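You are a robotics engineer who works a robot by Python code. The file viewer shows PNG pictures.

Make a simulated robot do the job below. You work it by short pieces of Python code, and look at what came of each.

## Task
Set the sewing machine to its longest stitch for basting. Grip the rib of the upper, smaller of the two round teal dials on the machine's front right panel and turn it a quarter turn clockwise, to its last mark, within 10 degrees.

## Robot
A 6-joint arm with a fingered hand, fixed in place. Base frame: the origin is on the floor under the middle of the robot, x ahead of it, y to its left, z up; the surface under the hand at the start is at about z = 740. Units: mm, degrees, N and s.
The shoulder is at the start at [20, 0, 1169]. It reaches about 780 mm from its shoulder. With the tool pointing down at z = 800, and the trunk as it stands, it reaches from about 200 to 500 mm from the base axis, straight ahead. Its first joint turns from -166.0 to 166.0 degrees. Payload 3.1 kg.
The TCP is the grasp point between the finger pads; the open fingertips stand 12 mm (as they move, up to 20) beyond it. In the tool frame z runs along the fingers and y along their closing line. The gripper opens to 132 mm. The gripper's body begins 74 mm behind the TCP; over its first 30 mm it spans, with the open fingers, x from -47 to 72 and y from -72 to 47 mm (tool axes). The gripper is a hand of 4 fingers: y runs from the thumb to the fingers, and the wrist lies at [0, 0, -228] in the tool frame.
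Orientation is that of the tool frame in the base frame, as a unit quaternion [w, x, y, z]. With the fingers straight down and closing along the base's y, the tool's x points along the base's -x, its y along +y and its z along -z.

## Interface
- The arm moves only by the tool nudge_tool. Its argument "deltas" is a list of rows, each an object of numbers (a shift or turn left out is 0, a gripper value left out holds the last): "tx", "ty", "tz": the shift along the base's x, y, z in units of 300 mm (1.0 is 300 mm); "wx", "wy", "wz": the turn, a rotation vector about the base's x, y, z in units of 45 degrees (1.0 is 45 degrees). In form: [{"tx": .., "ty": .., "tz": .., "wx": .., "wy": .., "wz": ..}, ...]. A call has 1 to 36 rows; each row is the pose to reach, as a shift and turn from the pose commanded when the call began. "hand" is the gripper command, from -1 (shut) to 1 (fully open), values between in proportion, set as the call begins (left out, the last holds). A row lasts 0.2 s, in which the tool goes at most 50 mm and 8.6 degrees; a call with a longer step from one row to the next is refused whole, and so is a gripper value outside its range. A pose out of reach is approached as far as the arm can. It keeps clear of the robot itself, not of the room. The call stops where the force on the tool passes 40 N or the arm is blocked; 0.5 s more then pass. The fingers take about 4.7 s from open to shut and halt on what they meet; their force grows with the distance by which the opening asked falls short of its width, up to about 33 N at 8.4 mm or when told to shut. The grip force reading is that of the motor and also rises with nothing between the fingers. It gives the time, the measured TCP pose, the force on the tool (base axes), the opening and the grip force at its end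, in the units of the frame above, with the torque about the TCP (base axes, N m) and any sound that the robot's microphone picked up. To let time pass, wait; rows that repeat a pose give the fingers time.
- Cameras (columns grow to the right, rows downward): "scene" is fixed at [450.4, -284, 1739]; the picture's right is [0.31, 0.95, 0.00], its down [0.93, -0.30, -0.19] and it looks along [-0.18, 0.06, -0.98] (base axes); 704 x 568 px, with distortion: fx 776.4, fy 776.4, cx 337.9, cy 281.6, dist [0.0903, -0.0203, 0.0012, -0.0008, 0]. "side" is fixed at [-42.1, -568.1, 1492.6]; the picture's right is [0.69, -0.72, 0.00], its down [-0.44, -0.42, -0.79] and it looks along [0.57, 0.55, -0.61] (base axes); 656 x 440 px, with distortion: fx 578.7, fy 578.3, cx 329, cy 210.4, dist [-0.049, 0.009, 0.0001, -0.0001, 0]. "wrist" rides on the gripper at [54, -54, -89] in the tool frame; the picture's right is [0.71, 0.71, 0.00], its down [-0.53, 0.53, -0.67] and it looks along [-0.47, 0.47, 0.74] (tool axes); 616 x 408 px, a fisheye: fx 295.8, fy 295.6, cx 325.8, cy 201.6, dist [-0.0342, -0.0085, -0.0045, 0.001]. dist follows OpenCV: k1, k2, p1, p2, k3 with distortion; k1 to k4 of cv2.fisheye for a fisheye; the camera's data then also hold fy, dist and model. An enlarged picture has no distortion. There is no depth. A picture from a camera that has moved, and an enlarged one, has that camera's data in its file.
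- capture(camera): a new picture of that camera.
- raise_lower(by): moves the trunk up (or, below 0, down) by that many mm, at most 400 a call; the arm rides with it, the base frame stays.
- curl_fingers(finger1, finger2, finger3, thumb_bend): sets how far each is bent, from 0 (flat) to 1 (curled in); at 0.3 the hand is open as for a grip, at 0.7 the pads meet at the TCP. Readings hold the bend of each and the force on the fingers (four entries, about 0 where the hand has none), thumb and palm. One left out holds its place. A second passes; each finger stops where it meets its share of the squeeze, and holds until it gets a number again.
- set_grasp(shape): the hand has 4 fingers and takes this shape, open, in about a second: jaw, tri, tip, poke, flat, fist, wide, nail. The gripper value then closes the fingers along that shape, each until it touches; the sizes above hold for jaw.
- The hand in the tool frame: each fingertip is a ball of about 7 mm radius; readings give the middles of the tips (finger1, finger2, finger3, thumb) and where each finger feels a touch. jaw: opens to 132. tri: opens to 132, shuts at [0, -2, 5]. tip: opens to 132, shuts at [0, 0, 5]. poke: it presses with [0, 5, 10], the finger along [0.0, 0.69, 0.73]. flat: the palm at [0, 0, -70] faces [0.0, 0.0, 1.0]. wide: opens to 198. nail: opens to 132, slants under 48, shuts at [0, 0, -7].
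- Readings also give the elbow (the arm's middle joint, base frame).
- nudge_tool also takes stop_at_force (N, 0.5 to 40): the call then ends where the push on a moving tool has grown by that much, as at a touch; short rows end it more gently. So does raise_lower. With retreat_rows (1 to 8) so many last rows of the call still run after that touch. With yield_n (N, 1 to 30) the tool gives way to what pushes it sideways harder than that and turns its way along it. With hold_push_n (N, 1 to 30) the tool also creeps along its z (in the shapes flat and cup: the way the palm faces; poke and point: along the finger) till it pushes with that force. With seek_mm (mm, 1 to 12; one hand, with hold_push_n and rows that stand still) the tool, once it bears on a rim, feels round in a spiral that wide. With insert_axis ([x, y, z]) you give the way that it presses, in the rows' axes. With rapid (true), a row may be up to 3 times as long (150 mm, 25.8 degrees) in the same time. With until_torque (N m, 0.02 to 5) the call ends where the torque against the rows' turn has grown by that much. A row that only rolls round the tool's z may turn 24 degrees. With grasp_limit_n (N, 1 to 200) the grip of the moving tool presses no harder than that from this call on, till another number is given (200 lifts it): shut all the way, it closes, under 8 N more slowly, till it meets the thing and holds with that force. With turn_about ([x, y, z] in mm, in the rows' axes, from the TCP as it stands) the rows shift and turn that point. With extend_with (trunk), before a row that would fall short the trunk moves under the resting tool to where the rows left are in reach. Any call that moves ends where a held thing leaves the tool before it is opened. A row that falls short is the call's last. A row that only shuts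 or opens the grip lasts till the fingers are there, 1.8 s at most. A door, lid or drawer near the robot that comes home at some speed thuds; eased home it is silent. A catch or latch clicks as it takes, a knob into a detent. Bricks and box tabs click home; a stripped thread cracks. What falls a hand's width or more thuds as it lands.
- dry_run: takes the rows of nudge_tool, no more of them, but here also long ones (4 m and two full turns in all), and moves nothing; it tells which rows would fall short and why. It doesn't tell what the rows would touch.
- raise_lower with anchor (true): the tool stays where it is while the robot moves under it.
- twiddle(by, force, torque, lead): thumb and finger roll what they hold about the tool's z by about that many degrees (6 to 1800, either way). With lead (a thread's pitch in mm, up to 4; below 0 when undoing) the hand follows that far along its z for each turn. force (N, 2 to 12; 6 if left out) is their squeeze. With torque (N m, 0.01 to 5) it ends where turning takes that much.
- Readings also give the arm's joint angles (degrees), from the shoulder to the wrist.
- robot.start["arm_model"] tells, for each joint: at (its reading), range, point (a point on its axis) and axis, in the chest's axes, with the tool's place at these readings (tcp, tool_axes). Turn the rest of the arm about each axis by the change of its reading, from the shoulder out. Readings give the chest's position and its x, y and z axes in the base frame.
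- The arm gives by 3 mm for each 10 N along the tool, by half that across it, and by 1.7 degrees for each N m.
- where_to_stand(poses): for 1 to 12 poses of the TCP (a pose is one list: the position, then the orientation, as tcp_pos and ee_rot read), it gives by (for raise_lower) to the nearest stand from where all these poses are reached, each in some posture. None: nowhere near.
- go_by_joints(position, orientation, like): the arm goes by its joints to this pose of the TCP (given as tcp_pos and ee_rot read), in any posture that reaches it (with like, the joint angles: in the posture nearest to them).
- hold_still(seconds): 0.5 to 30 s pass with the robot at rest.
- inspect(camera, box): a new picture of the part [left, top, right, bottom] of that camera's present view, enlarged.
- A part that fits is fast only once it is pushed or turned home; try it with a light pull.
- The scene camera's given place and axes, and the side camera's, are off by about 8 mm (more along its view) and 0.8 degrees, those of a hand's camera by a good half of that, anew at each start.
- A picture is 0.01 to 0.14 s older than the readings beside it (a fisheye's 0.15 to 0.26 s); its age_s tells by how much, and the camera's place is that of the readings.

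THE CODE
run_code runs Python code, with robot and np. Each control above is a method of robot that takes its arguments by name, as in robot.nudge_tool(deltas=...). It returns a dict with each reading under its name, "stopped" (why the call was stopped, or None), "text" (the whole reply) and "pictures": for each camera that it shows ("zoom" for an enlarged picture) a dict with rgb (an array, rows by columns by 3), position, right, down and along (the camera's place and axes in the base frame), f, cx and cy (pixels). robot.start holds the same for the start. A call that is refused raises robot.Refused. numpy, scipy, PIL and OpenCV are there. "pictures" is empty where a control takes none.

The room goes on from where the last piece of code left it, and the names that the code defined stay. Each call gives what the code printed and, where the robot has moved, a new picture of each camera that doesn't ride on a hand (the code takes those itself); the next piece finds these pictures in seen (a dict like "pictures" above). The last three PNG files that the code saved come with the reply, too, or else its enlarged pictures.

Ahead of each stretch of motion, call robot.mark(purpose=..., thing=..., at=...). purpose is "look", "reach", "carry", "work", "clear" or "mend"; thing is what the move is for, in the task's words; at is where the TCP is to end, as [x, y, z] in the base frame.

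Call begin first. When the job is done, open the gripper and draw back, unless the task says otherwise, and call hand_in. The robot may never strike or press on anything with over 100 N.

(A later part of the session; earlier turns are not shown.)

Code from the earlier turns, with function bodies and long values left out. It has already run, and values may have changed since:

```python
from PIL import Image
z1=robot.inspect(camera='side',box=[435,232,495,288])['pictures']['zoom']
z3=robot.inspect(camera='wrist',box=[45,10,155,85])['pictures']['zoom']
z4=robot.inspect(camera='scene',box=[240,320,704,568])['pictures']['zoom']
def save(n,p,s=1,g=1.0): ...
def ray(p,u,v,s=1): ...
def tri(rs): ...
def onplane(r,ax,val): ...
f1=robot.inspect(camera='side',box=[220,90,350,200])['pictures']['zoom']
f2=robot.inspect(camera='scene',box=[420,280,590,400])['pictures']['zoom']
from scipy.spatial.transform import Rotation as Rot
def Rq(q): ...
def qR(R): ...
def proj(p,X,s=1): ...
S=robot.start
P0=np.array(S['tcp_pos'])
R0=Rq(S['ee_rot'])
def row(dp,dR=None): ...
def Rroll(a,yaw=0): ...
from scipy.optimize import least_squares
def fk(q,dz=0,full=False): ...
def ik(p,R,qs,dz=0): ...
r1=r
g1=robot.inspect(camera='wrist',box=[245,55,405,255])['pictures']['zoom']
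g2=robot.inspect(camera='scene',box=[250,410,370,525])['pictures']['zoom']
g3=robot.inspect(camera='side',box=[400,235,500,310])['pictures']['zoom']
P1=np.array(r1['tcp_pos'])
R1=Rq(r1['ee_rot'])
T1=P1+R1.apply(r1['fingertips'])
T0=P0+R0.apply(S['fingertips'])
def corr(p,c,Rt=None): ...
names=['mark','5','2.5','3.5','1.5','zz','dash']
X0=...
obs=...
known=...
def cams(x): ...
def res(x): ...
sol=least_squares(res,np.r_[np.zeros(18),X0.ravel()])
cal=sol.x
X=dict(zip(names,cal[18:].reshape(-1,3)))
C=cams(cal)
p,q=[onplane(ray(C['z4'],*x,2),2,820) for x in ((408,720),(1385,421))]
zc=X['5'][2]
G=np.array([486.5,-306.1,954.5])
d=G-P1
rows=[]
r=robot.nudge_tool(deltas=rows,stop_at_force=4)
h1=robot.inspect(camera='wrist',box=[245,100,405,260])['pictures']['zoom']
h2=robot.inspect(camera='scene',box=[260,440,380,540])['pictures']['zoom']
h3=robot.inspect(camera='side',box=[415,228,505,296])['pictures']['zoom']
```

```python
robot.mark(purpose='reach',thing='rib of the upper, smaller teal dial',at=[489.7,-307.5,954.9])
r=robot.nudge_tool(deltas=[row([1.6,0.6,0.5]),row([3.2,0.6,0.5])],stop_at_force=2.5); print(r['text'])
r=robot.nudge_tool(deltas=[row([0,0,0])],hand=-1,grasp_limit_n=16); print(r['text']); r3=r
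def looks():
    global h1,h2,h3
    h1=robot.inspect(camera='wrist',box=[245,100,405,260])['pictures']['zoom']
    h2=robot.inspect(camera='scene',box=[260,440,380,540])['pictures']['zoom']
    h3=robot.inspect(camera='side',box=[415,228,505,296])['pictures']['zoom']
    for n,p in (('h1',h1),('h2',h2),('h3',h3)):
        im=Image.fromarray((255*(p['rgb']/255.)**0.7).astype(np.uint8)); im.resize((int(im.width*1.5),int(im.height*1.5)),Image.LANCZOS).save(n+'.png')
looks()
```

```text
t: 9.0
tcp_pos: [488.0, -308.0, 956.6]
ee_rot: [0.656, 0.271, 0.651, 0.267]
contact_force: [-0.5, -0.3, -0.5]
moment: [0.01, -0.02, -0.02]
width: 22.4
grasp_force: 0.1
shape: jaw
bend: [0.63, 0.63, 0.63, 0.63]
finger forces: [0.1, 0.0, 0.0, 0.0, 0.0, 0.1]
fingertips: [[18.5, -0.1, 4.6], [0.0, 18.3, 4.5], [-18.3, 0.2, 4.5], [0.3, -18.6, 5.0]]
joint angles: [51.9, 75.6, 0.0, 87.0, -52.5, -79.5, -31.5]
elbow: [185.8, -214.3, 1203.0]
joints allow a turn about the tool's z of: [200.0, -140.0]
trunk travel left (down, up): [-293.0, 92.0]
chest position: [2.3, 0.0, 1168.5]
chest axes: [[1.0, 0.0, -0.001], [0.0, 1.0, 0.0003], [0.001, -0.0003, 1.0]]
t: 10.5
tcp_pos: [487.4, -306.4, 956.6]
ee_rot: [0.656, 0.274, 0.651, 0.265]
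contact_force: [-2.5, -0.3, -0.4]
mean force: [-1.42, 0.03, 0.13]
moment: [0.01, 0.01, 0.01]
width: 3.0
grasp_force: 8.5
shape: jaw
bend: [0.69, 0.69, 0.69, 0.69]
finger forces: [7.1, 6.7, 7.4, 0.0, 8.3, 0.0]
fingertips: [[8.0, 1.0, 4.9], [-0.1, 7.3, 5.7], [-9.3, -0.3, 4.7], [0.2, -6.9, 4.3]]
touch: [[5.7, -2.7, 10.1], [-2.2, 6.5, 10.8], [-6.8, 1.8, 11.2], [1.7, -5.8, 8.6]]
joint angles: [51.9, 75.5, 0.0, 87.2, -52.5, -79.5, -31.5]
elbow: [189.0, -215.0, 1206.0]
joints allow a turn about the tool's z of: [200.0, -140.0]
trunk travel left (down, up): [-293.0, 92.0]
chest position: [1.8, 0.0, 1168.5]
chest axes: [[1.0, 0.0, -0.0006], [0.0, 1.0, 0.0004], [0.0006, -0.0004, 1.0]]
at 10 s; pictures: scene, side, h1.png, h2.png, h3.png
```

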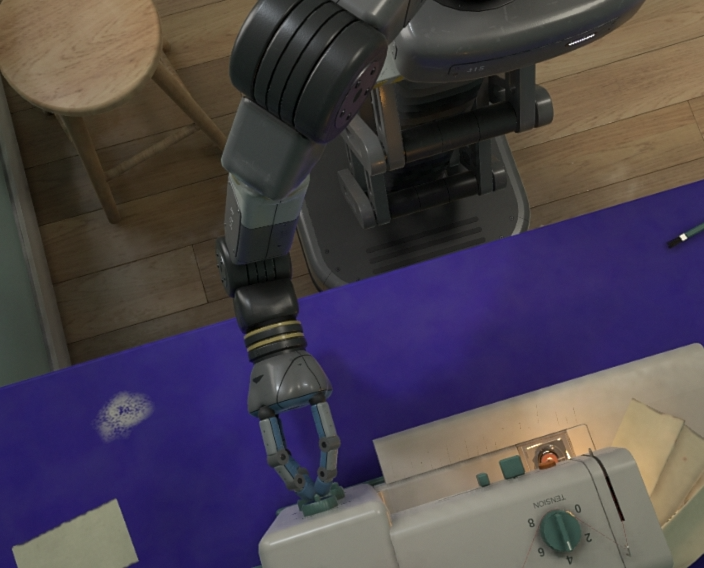

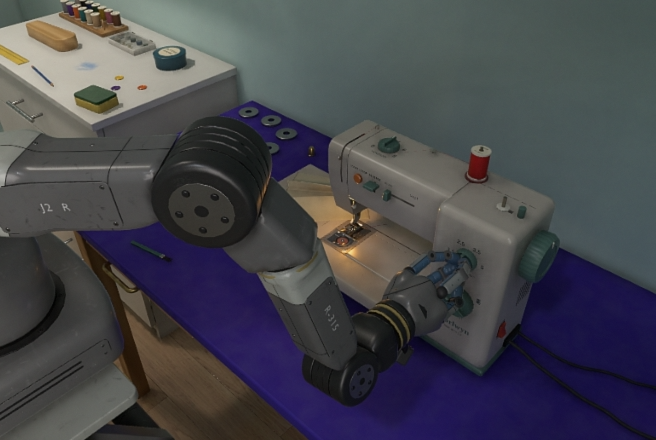

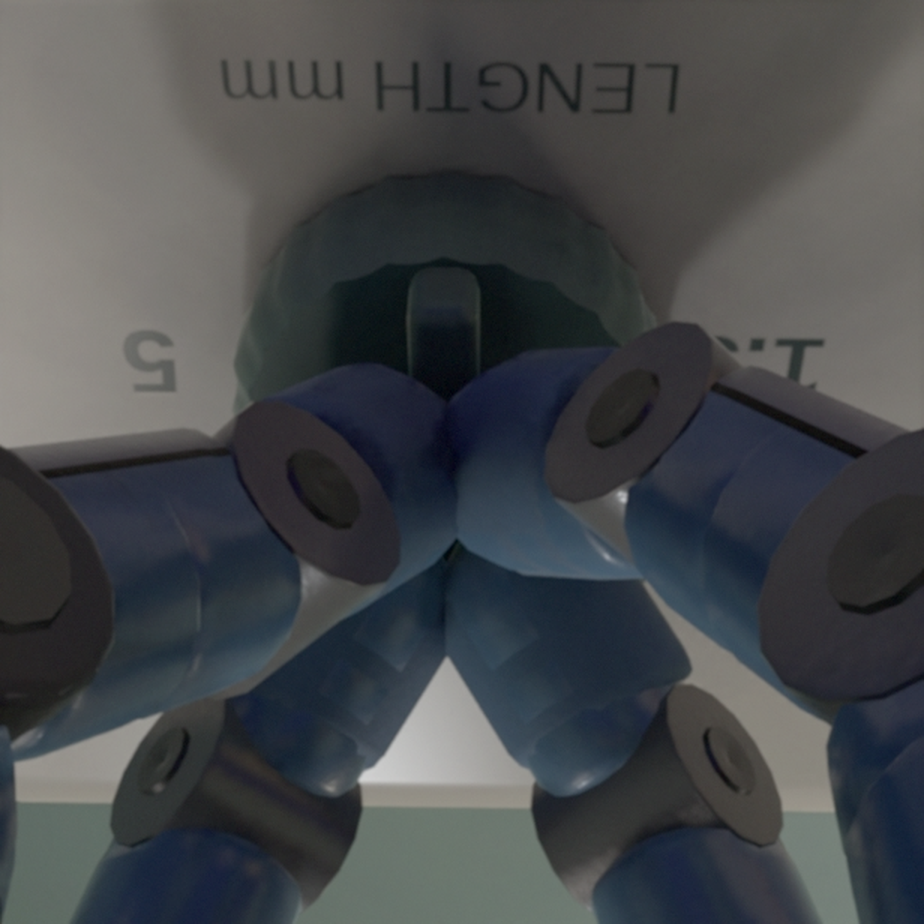

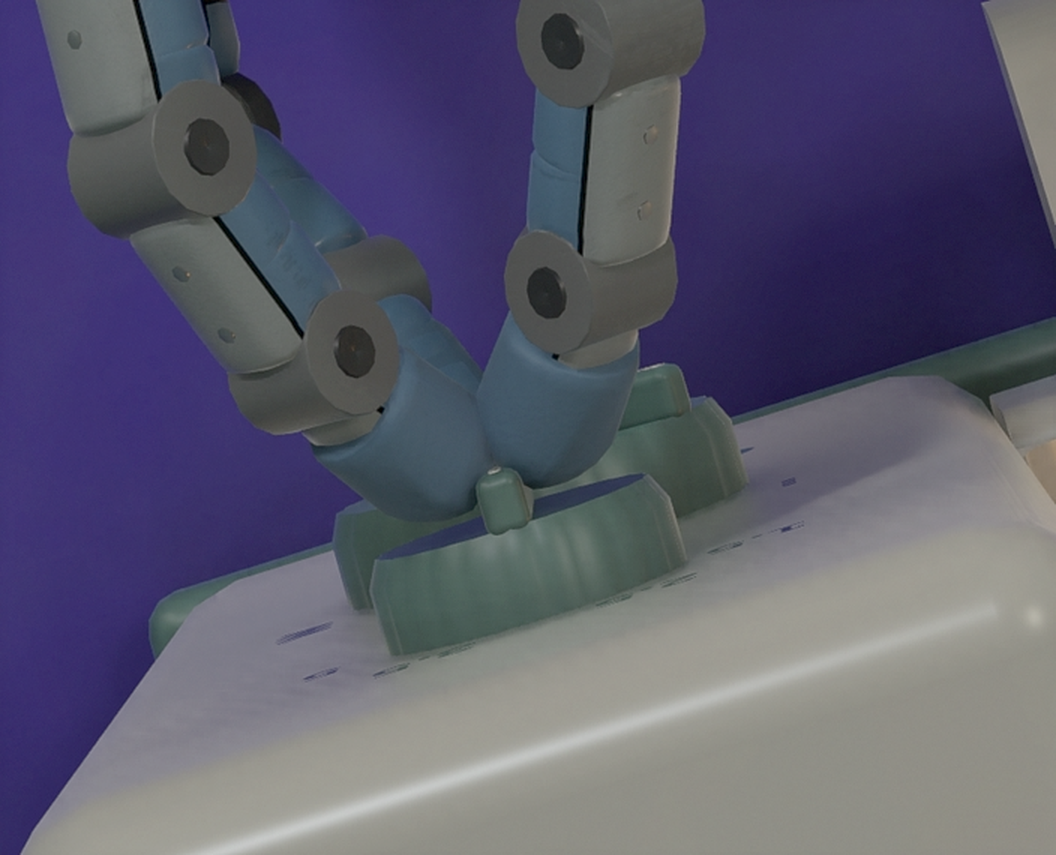

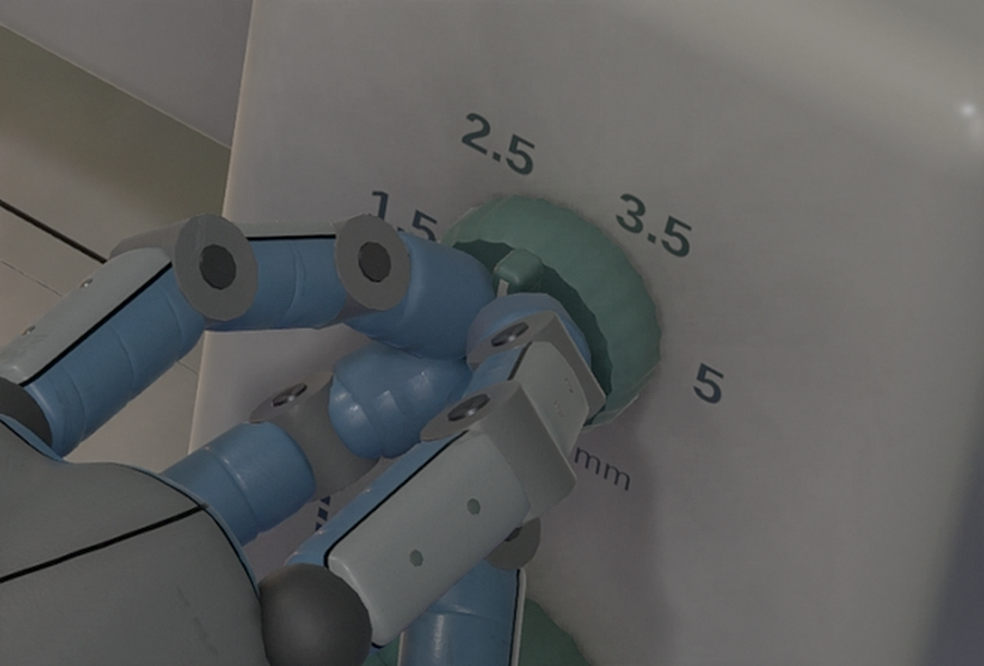

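```python
robot.mark(purpose='mend',thing='rib of the upper, smaller teal dial',at=[490.5,-307,955])
r=robot.nudge_tool(deltas=[row([0,0,0]),row([0.8,0,-0.6]),row([1.6,0,-1.0]),row([2.2,0,-1.0])],hand=-0.73,hold_push_n=3); print(r['text'])
looks()
```

```text
t: 12.1
tcp_pos: [490.3, -307.3, 955.7]
ee_rot: [0.657, 0.273, 0.65, 0.265]
contact_force: [-2.5, -0.1, 1.1]
moment: [0.0, -0.07, -0.02]
width: 17.8
grasp_force: 0.1
shape: jaw
bend: [0.65, 0.65, 0.65, 0.65]
finger forces: [0.1, 0.0, 2.9, 0.1, 0.2, 0.0]
fingertips: [[15.9, 0.1, 4.7], [-0.4, 16.3, 5.2], [-14.5, 0.2, 5.3], [-0.4, -15.4, 4.9]]
touch: [-, -, [-14.0, 0.7, 13.0], -]
joint angles: [51.5, 76.1, 0.0, 86.2, -52.1, -79.3, -31.3]
elbow: [193.1, -213.7, 1202.1]
joints allow a turn about the tool's z of: [200.0, -140.0]
trunk travel left (down, up): [-293.0, 92.0]
chest position: [1.0, -0.1, 1167.0]
chest axes: [[1.0, -0.0002, -0.0002], [0.0002, 1.0, 0.0003], [0.0002, -0.0003, 1.0]]
at 12 s; pictures: scene, side, h1.png, h2.png, h3.png
```

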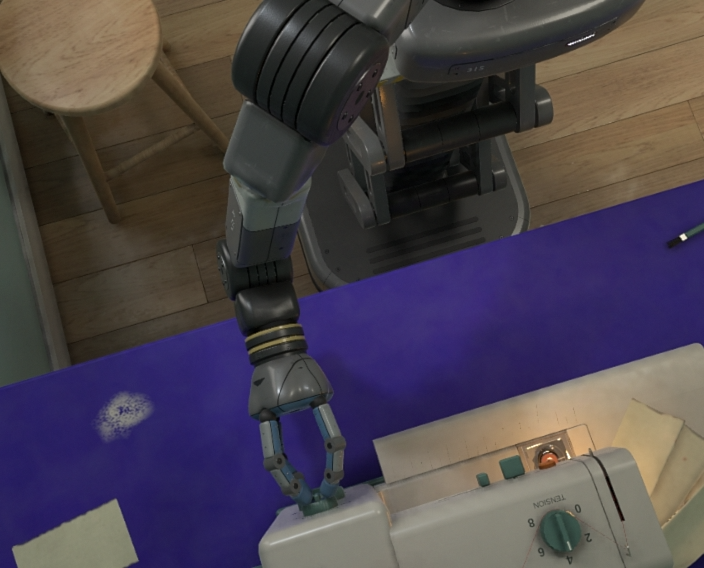

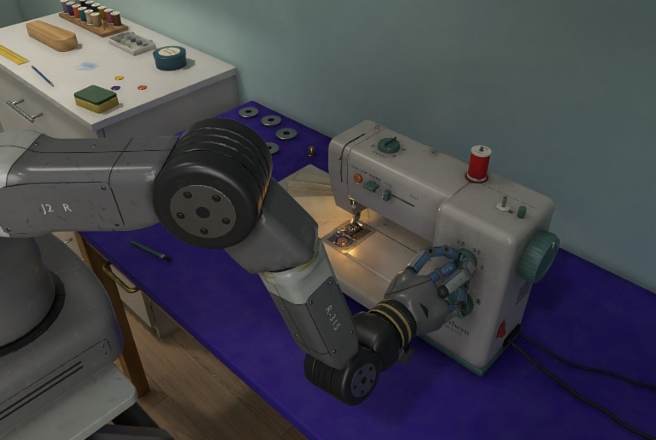

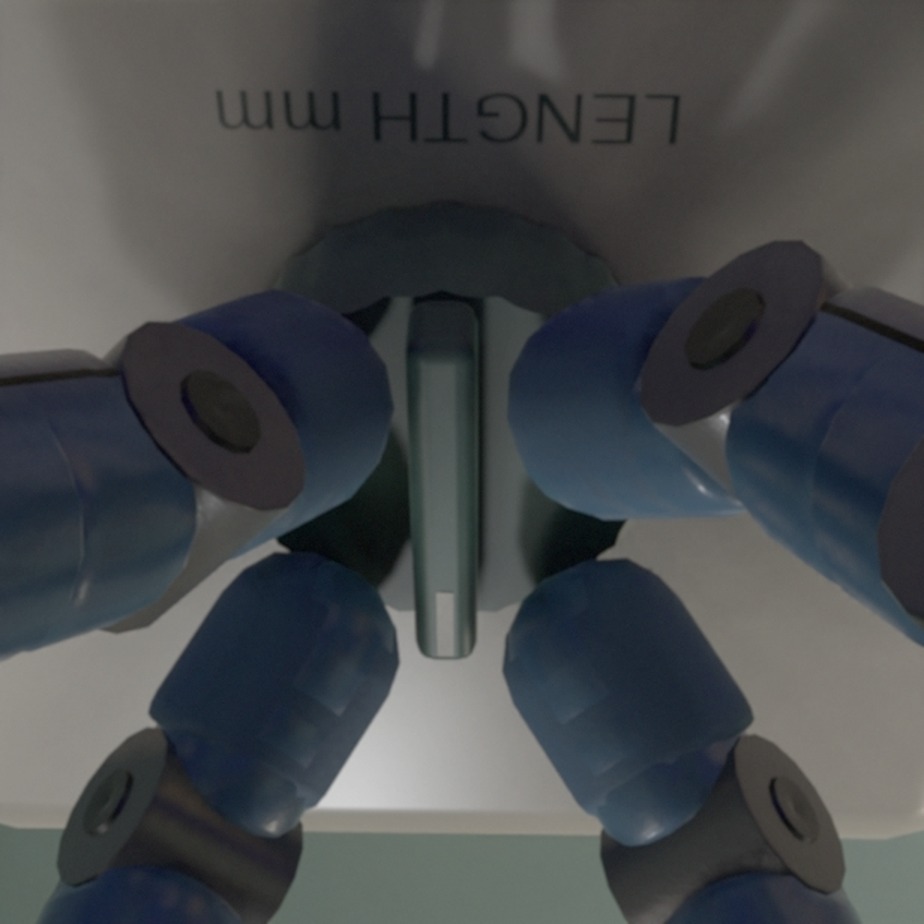

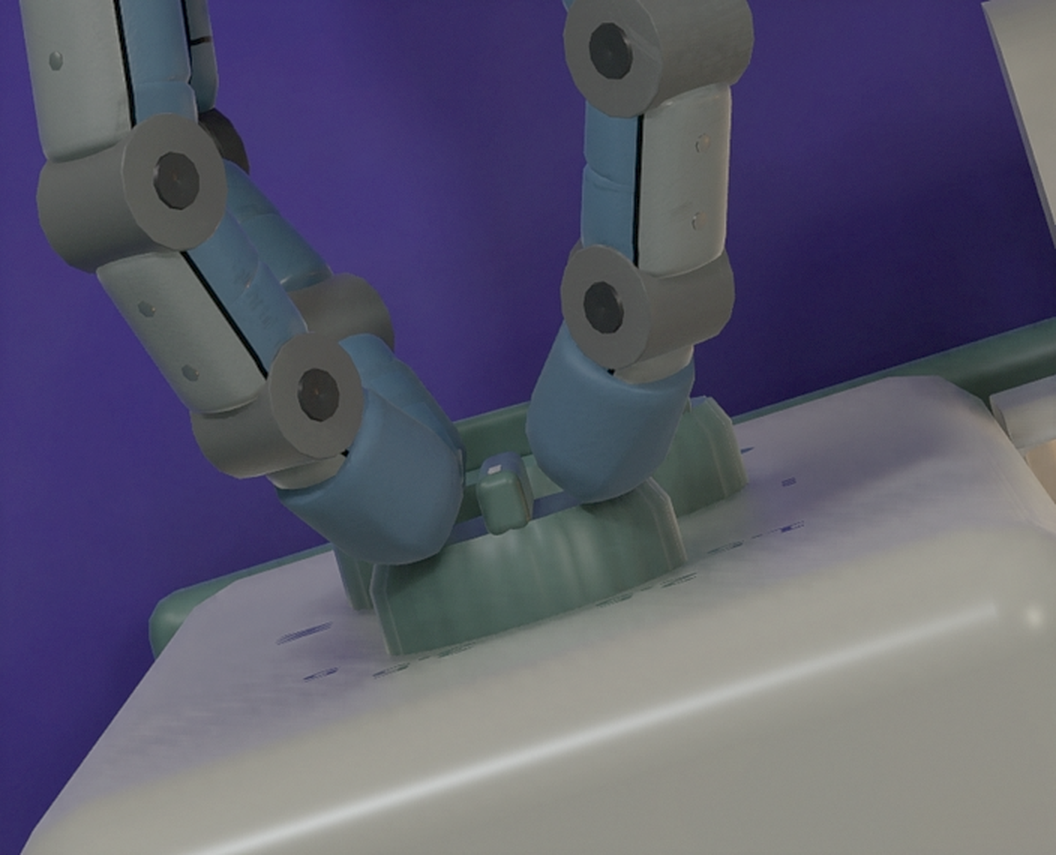

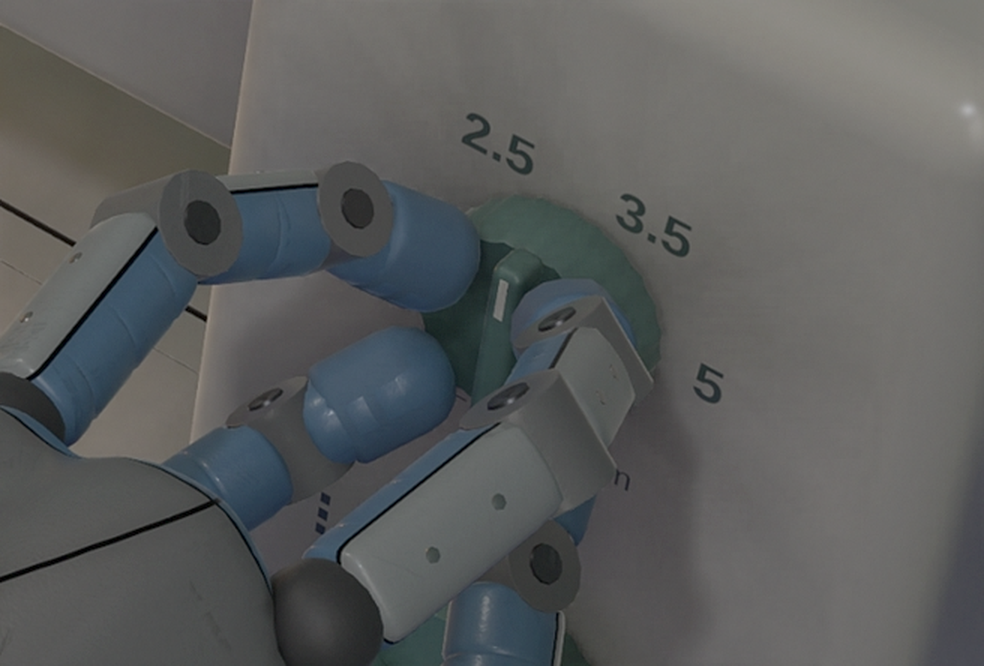

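```python
robot.mark(purpose='reach',thing='rib of the upper, smaller teal dial',at=[490.3,-307.3,955.5])
r=robot.nudge_tool(deltas=[row([0,0,0])],hand=-1,grasp_limit_n=16,hold_push_n=3); print(r['text']); r4=r
looks()
```

```text
t: 13.3
tcp_pos: [490.0, -307.7, 955.6]
ee_rot: [0.657, 0.273, 0.651, 0.266]
contact_force: [-3.4, -0.1, -0.3]
moment: [-0.04, 0.03, 0.02]
width: 7.7
grasp_force: 16.0
shape: jaw
bend: [0.7, 0.69, 0.69, 0.68]
finger forces: [13.4, 12.9, 14.0, 0.0, 16.3, 0.1]
fingertips: [[9.2, 0.3, 3.5], [0.1, 8.9, 3.8], [-8.0, -0.2, 4.9], [0.4, -7.0, 4.0]]
touch: [[6.9, -2.6, 9.6], [-2.9, 6.9, 10.5], [-6.1, 1.9, 9.2], [2.1, -5.8, 8.5]]
joint angles: [51.6, 76.0, 0.0, 86.3, -52.3, -79.2, -31.2]
elbow: [190.1, -215.1, 1200.8]
joints allow a turn about the tool's z of: [200.0, -140.0]
trunk travel left (down, up): [-293.0, 92.0]
chest position: [1.3, -0.3, 1166.9]
chest axes: [[1.0, 0.0001, -0.0003], [-0.0001, 1.0, 0.0004], [0.0003, -0.0004, 1.0]]
at 13 s; pictures: scene, side, h1.png, h2.png, h3.png
```

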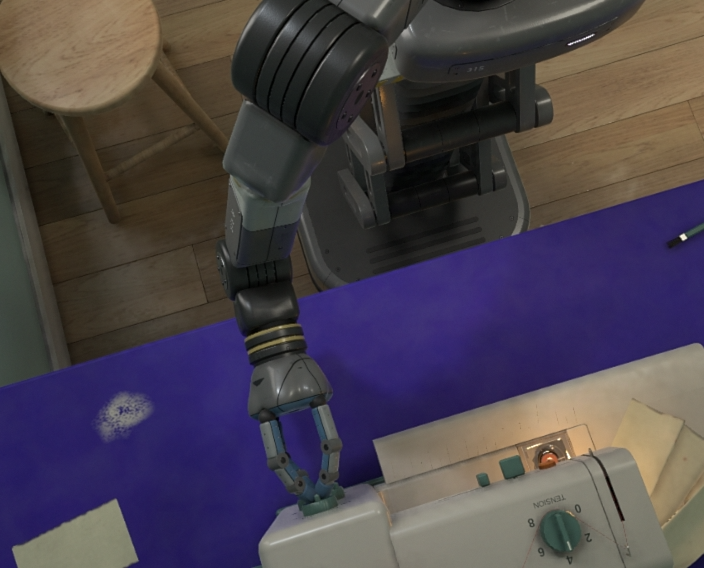

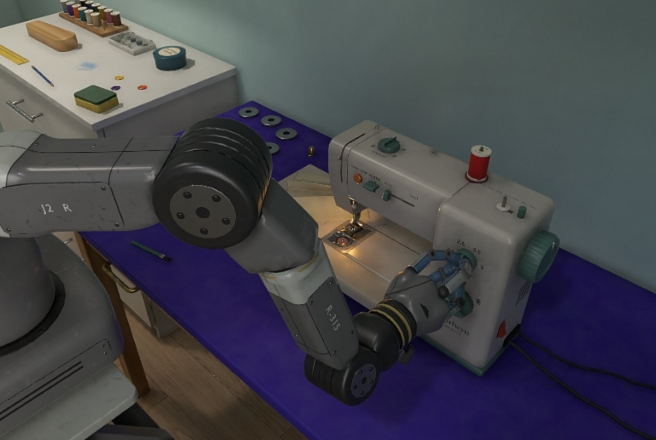

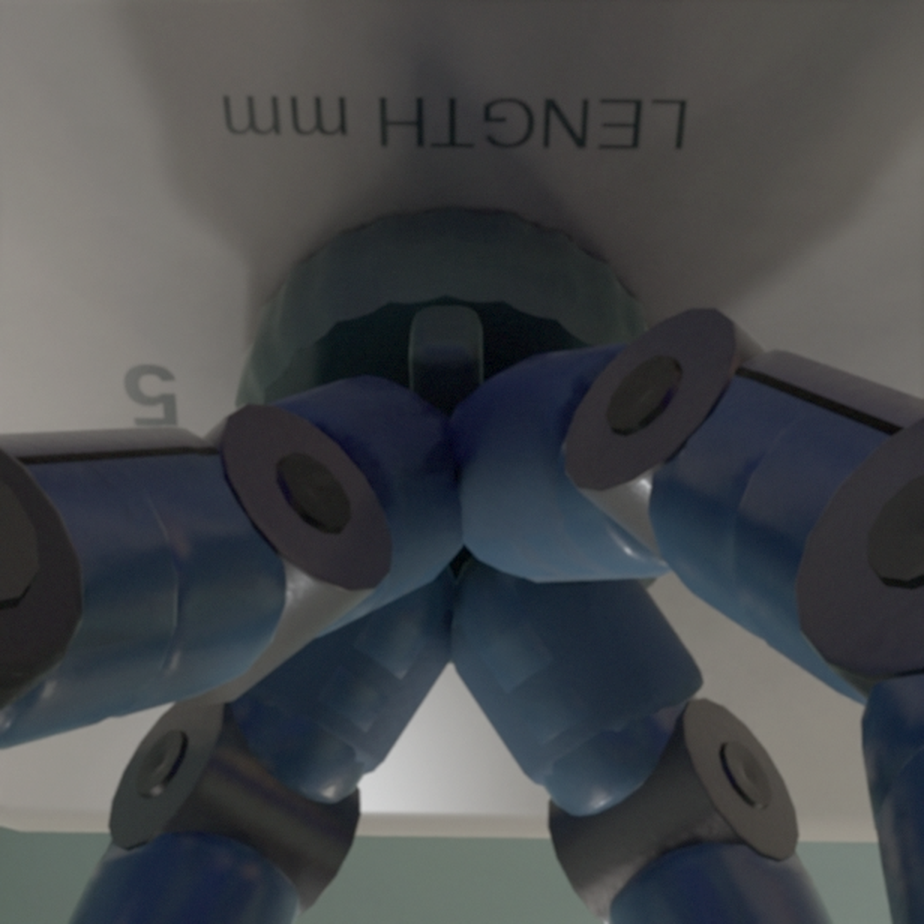

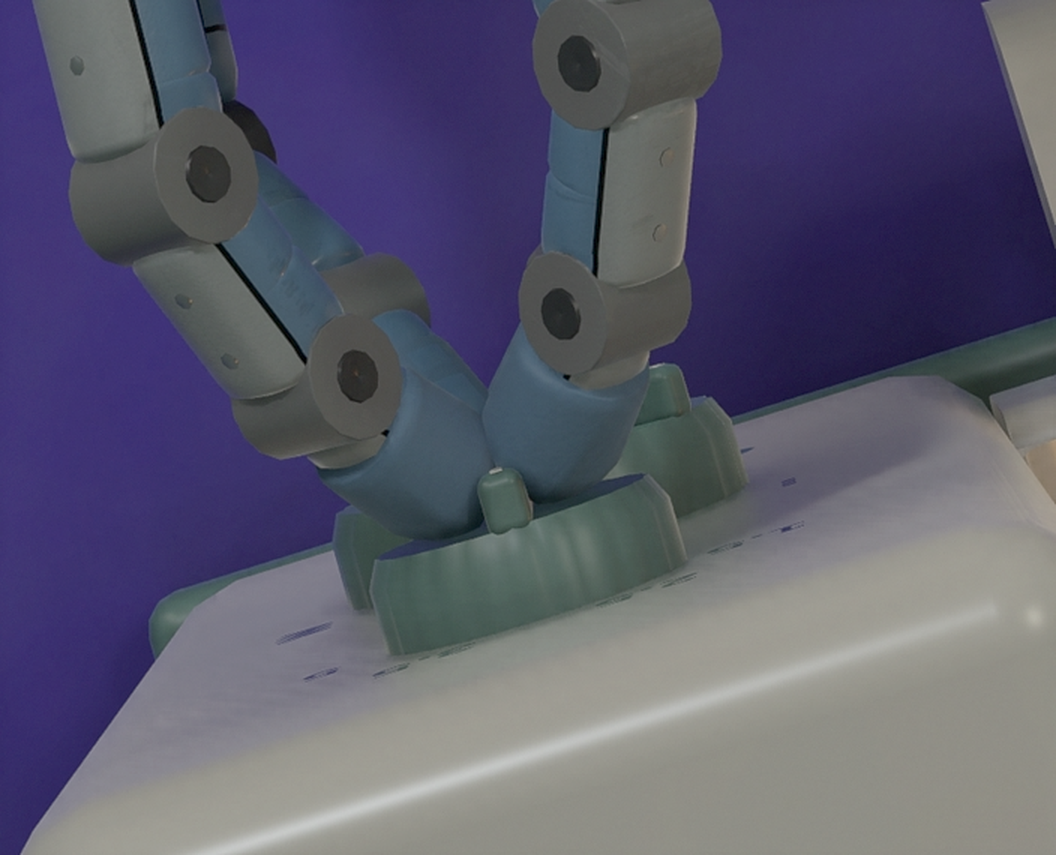

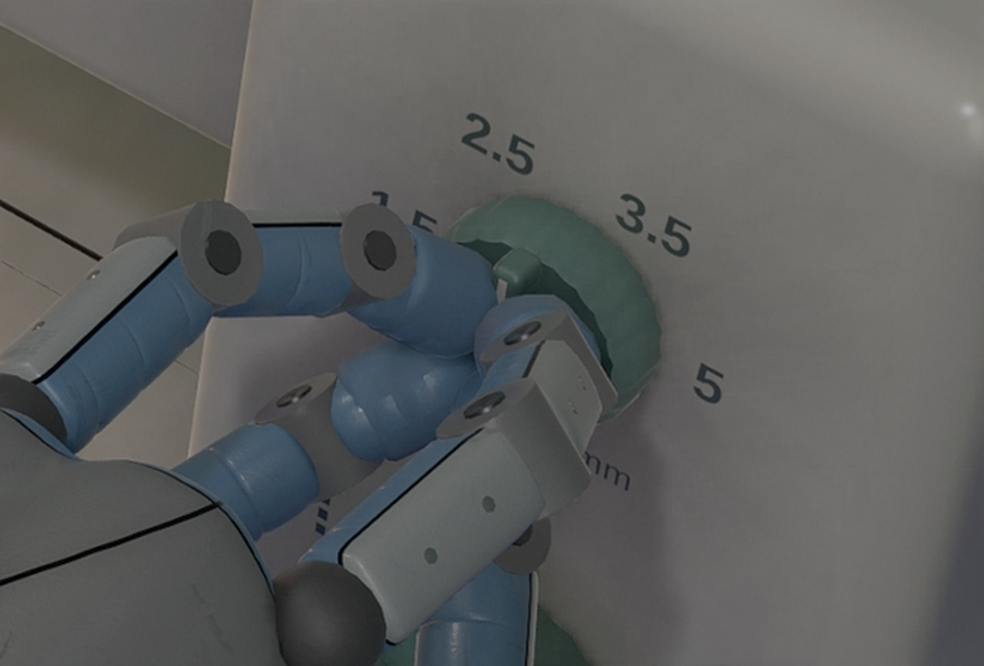

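```python
ax=Rq(r4['ee_rot']).apply([0,0,1]); print(ax)
robot.mark(purpose='work',thing='upper, smaller teal dial',at=list(r4['tcp_pos']))
angs=[3,8]+list(range(14,81,6))+[85,88,90]
r=robot.nudge_tool(deltas=[row([0,0,0],Rot.from_rotvec(ax*np.radians(a))) for a in angs],hold_push_n=4,until_torque=0.4); print(r['text']); r5=r
looks()
```

```text
[ 1.   -0.01  0.  ]
t: 17.2
tcp_pos: [488.9, -306.6, 953.8]
ee_rot: [0.272, 0.655, 0.267, 0.653]
contact_force: [-4.7, -0.9, -0.3]
moment: [-0.04, 0.04, 0.04]
width: 7.8
grasp_force: 16.2
shape: jaw
bend: [0.7, 0.69, 0.69, 0.68]
finger forces: [15.4, 14.4, 16.1, 0.0, 19.3, 0.1]
fingertips: [[9.2, 0.3, 3.5], [0.1, 8.9, 3.8], [-8.0, -0.2, 4.9], [0.4, -7.0, 4.0]]
touch: [[6.8, -2.6, 10.0], [-2.9, 7.0, 10.3], [-5.6, 3.9, 9.0], [2.6, -5.9, 8.7]]
joint angles: [51.7, 76.1, 0.0, 86.1, -52.4, -79.0, 59.2]
elbow: [190.2, -217.1, 1201.1]
joints allow a turn about the tool's z of: [110.0, -230.0]
trunk travel left (down, up): [-293.0, 92.0]
chest position: [1.2, -0.4, 1166.9]
chest axes: [[1.0, 0.0, -0.0003], [0.0, 1.0, 0.0006], [0.0003, -0.0006, 1.0]]
heard: click, click
at 17 s; pictures: scene, side, h1.png, h2.png, h3.png
```

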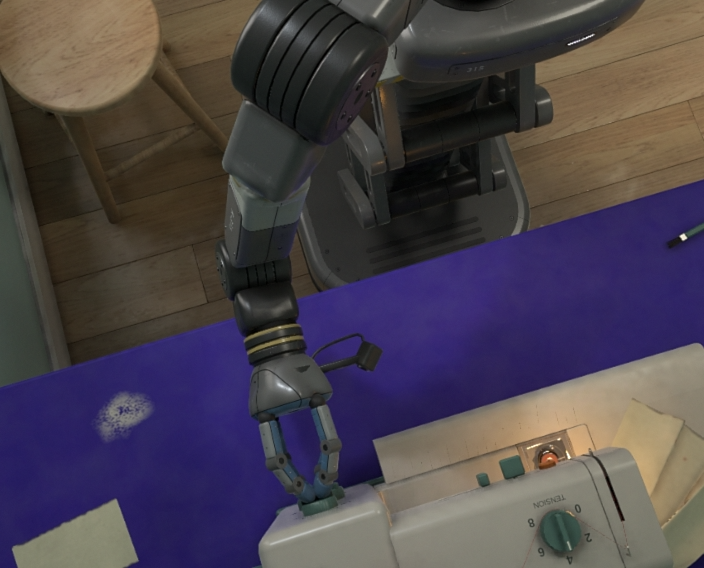

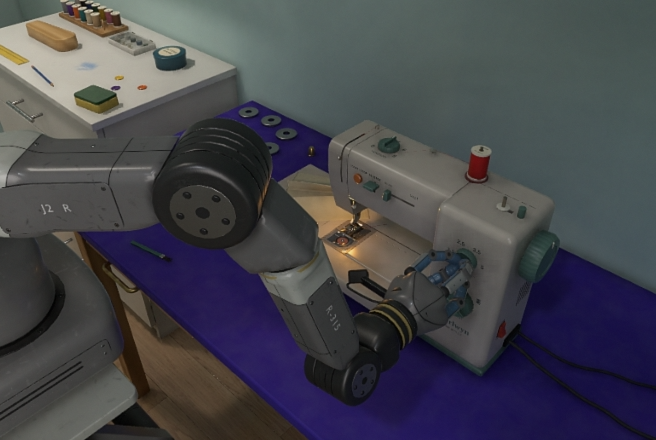

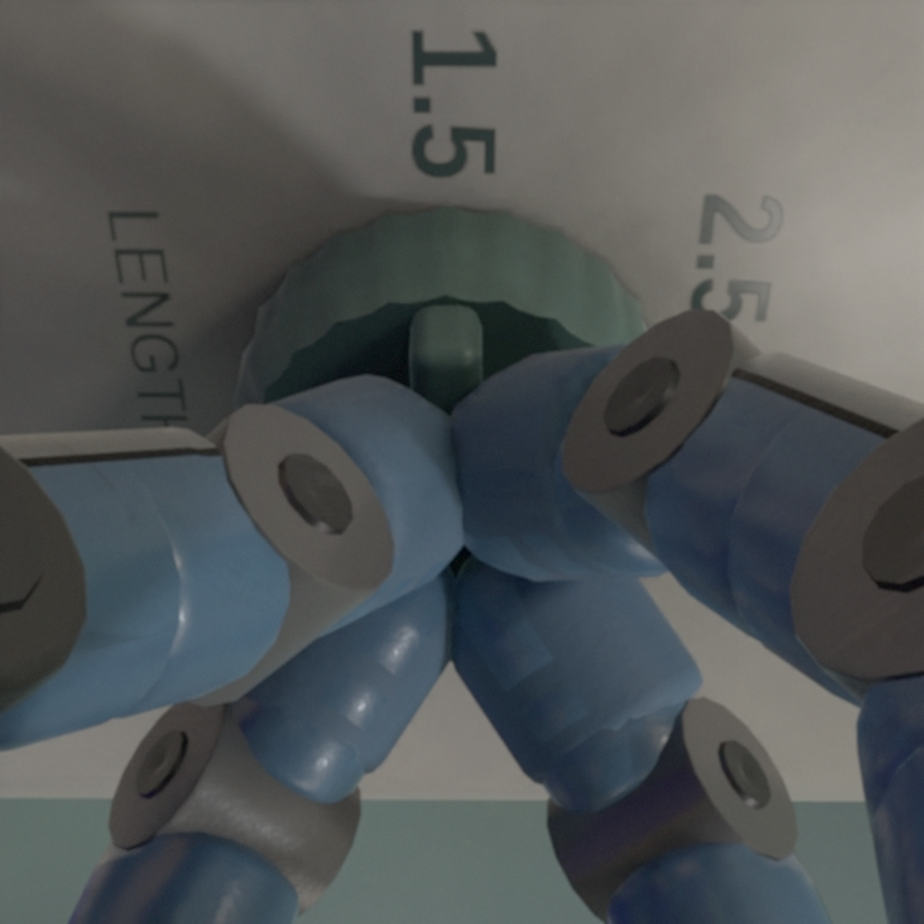

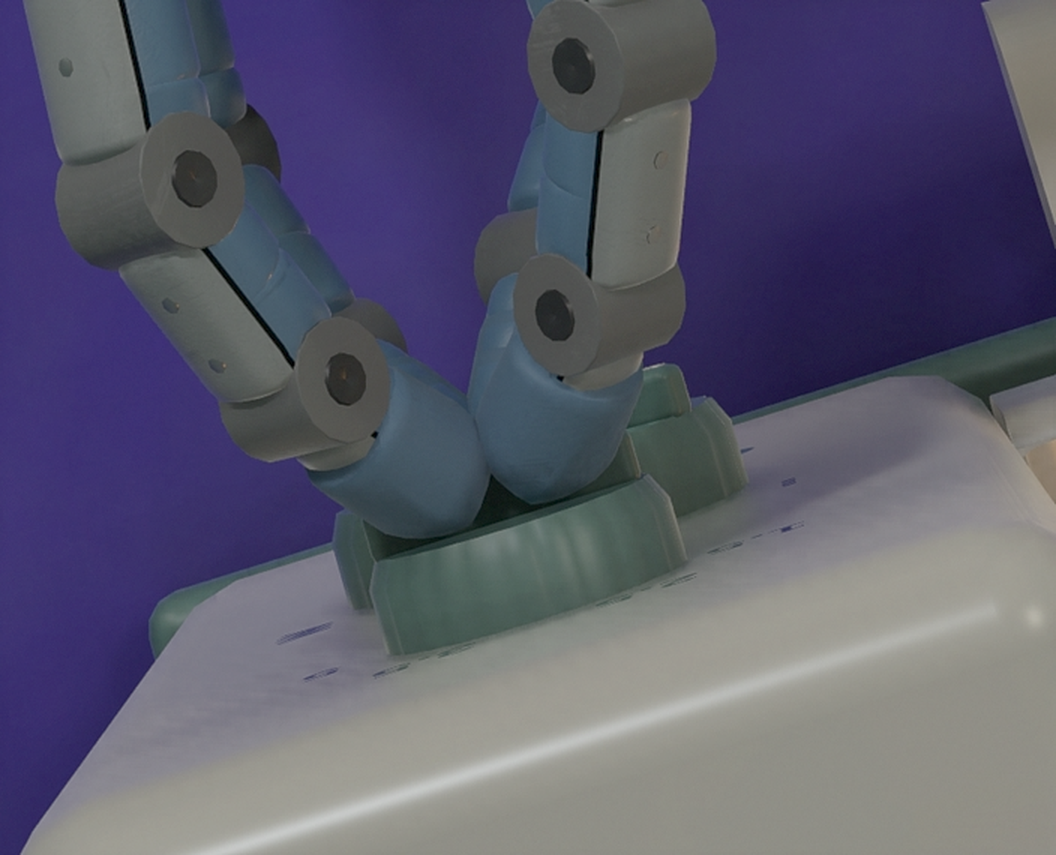

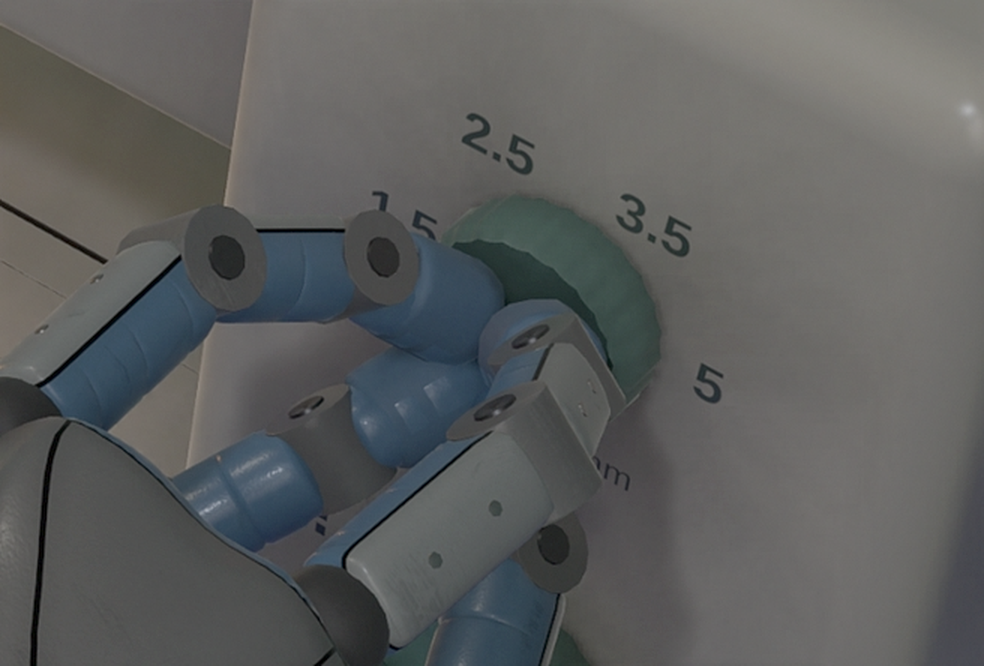

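```python
rows=[row(-ax*d) for d in (0.3,0.8,2,6,14,26,40,54,67,77,83,85)]
t=robot.dry_run(deltas=rows)['text']; print(t)
if t.startswith('every'):
    robot.mark(purpose='clear',thing='upper, smaller teal dial',at=(np.array(r5['tcp_pos'])-85*ax).tolist())
    r=robot.nudge_tool(deltas=rows,hand=1); print(r['text']); r6=r
    e1=robot.inspect(camera='wrist',box=[270,25,390,135])['pictures']['zoom']
    e2=robot.inspect(camera='side',box=[425,225,505,325])['pictures']['zoom']
    save('e1',e1,1.5,0.7);save('e2',e2,1.5,0.7)
```

```text
every row is in reach
fingertips at the last pose, as now bent (base frame): [[411.0, -300.0, 961.0], [411.0, -313.0, 961.0], [412.0, -312.0, 949.0], [411.0, -302.0, 950.0]]
t: 21.4
tcp_pos: [405.1, -307.5, 953.8]
ee_rot: [0.274, 0.654, 0.266, 0.653]
contact_force: [0.4, -0.2, -0.2]
moment: [0.02, -0.01, 0.0]
width: 131.5
grasp_force: 0.0
shape: jaw
bend: [0.3, 0.3, 0.3, 0.29]
finger forces: [0.0, 0.1, 0.1, 0.0, 0.0, 0.0]
fingertips: [[73.7, -0.5, 4.6], [0.3, 72.0, 5.5], [-72.0, -0.1, 5.9], [0.0, -71.5, 5.5]]
joint angles: [62.7, 72.8, 0.0, 99.4, -62.2, -86.6, 52.0]
elbow: [144.2, -242.7, 1218.4]
joints allow a turn about the tool's z of: [120.0, -220.0]
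trunk travel left (down, up): [-293.0, 92.0]
chest position: [0.9, -0.7, 1167.6]
chest axes: [[1.0, 0.0, -0.0007], [0.0, 1.0, 0.0004], [0.0007, -0.0004, 1.0]]
e1 (616, 616, 3) {'position': array([ 316.8, -228.6,  952.9]), 'right': array([-0., -0.,  1.]), 'down': array([-0.68, -0.74, -0.01]), 'along': array([ 0.74, -0.68,  0.  ]), 'f': 1284.1, 'cx': 285.4, 'cy': 910.4, 'age_s': 0.176}
e2 (444, 656, 3) {'position': array([ -42.1, -568.1, 1492.6]), 'right': array([ 0.69, -0.72,  0.  ]), 'down': array([-0.44, -0.42, -0.79]), 'along': array([ 0.57,  0.55, -0.61]), 'f': 2548.4, 'cx': -273.9, 'cy': -64.5, 'age_s': 0.104}
at 21 s; pictures: scene, side, e1.png, e2.png
```

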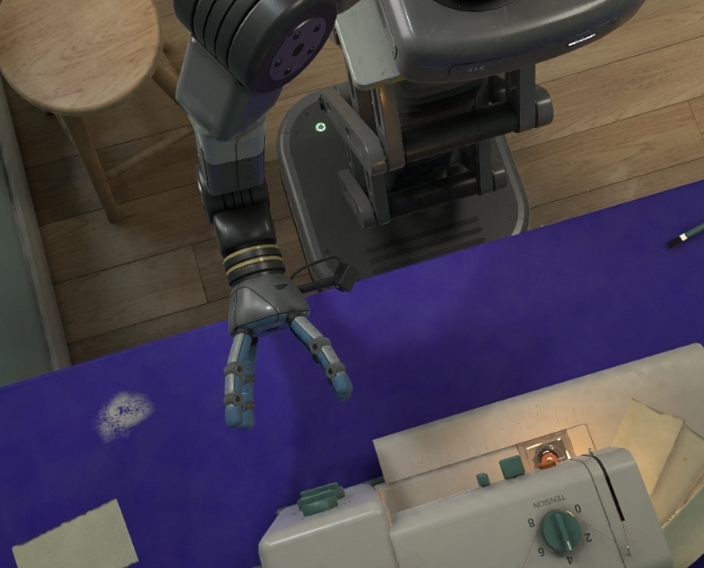

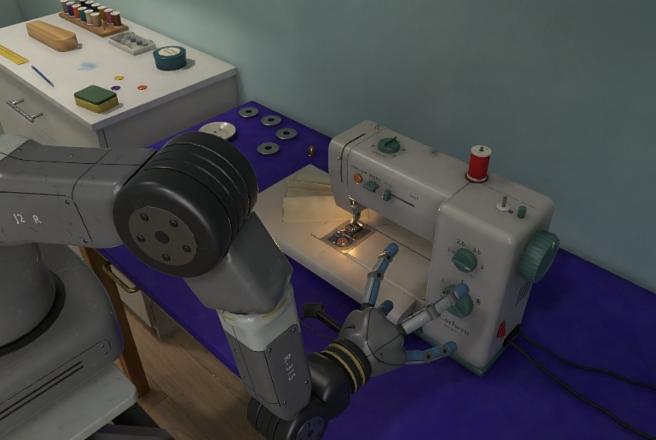

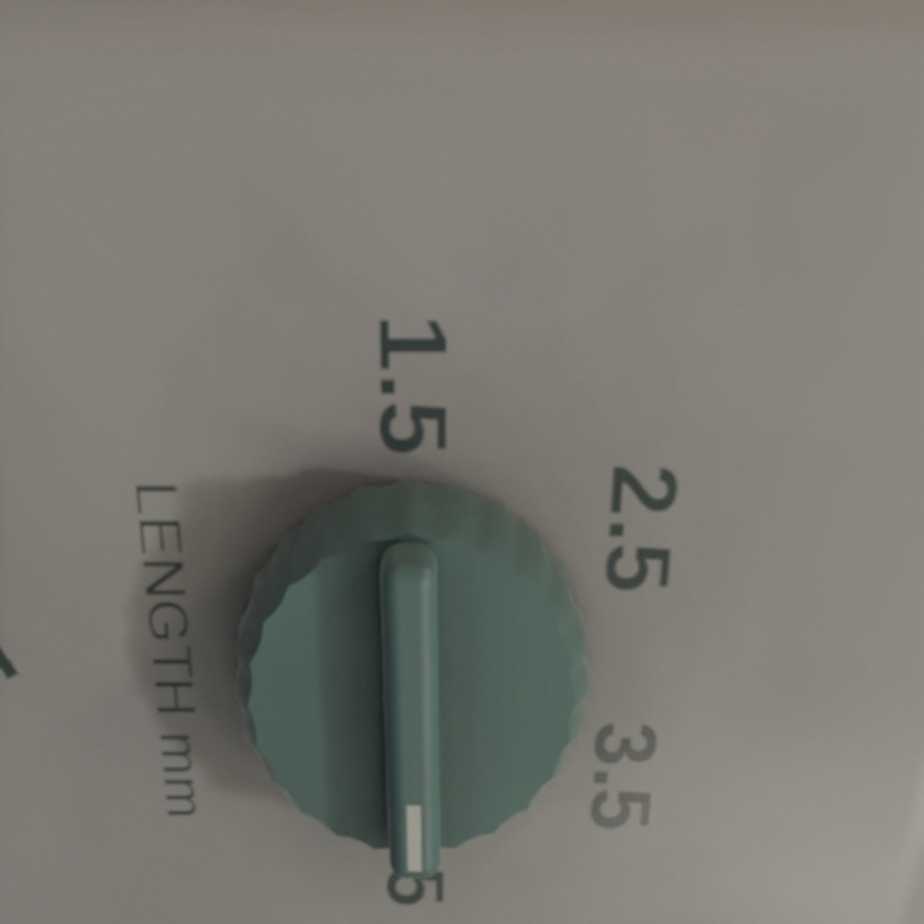

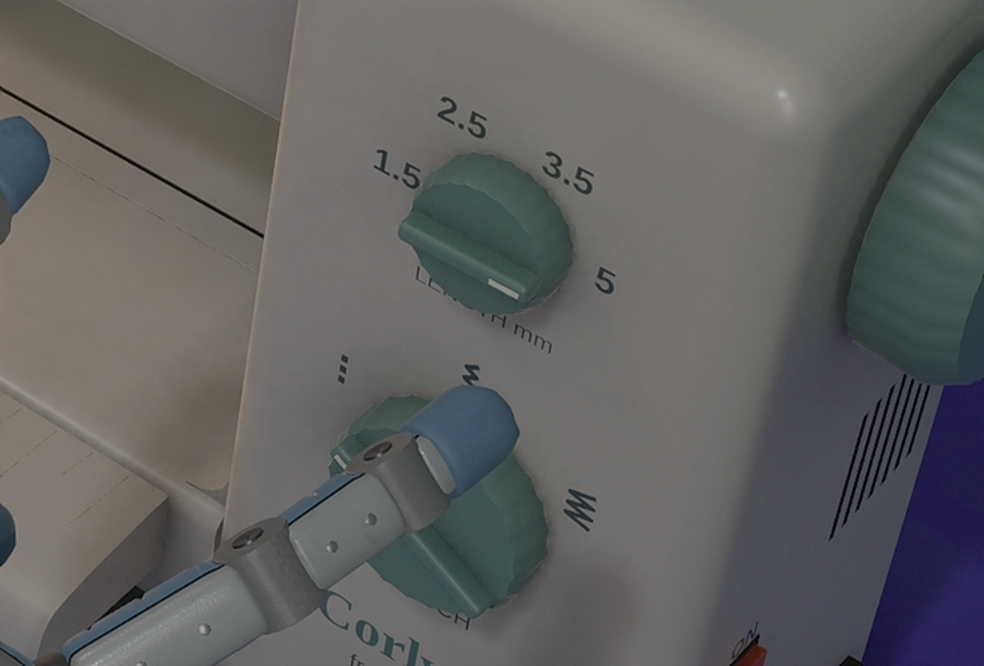

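Request:
hand_in()

```text
Handed in.
```

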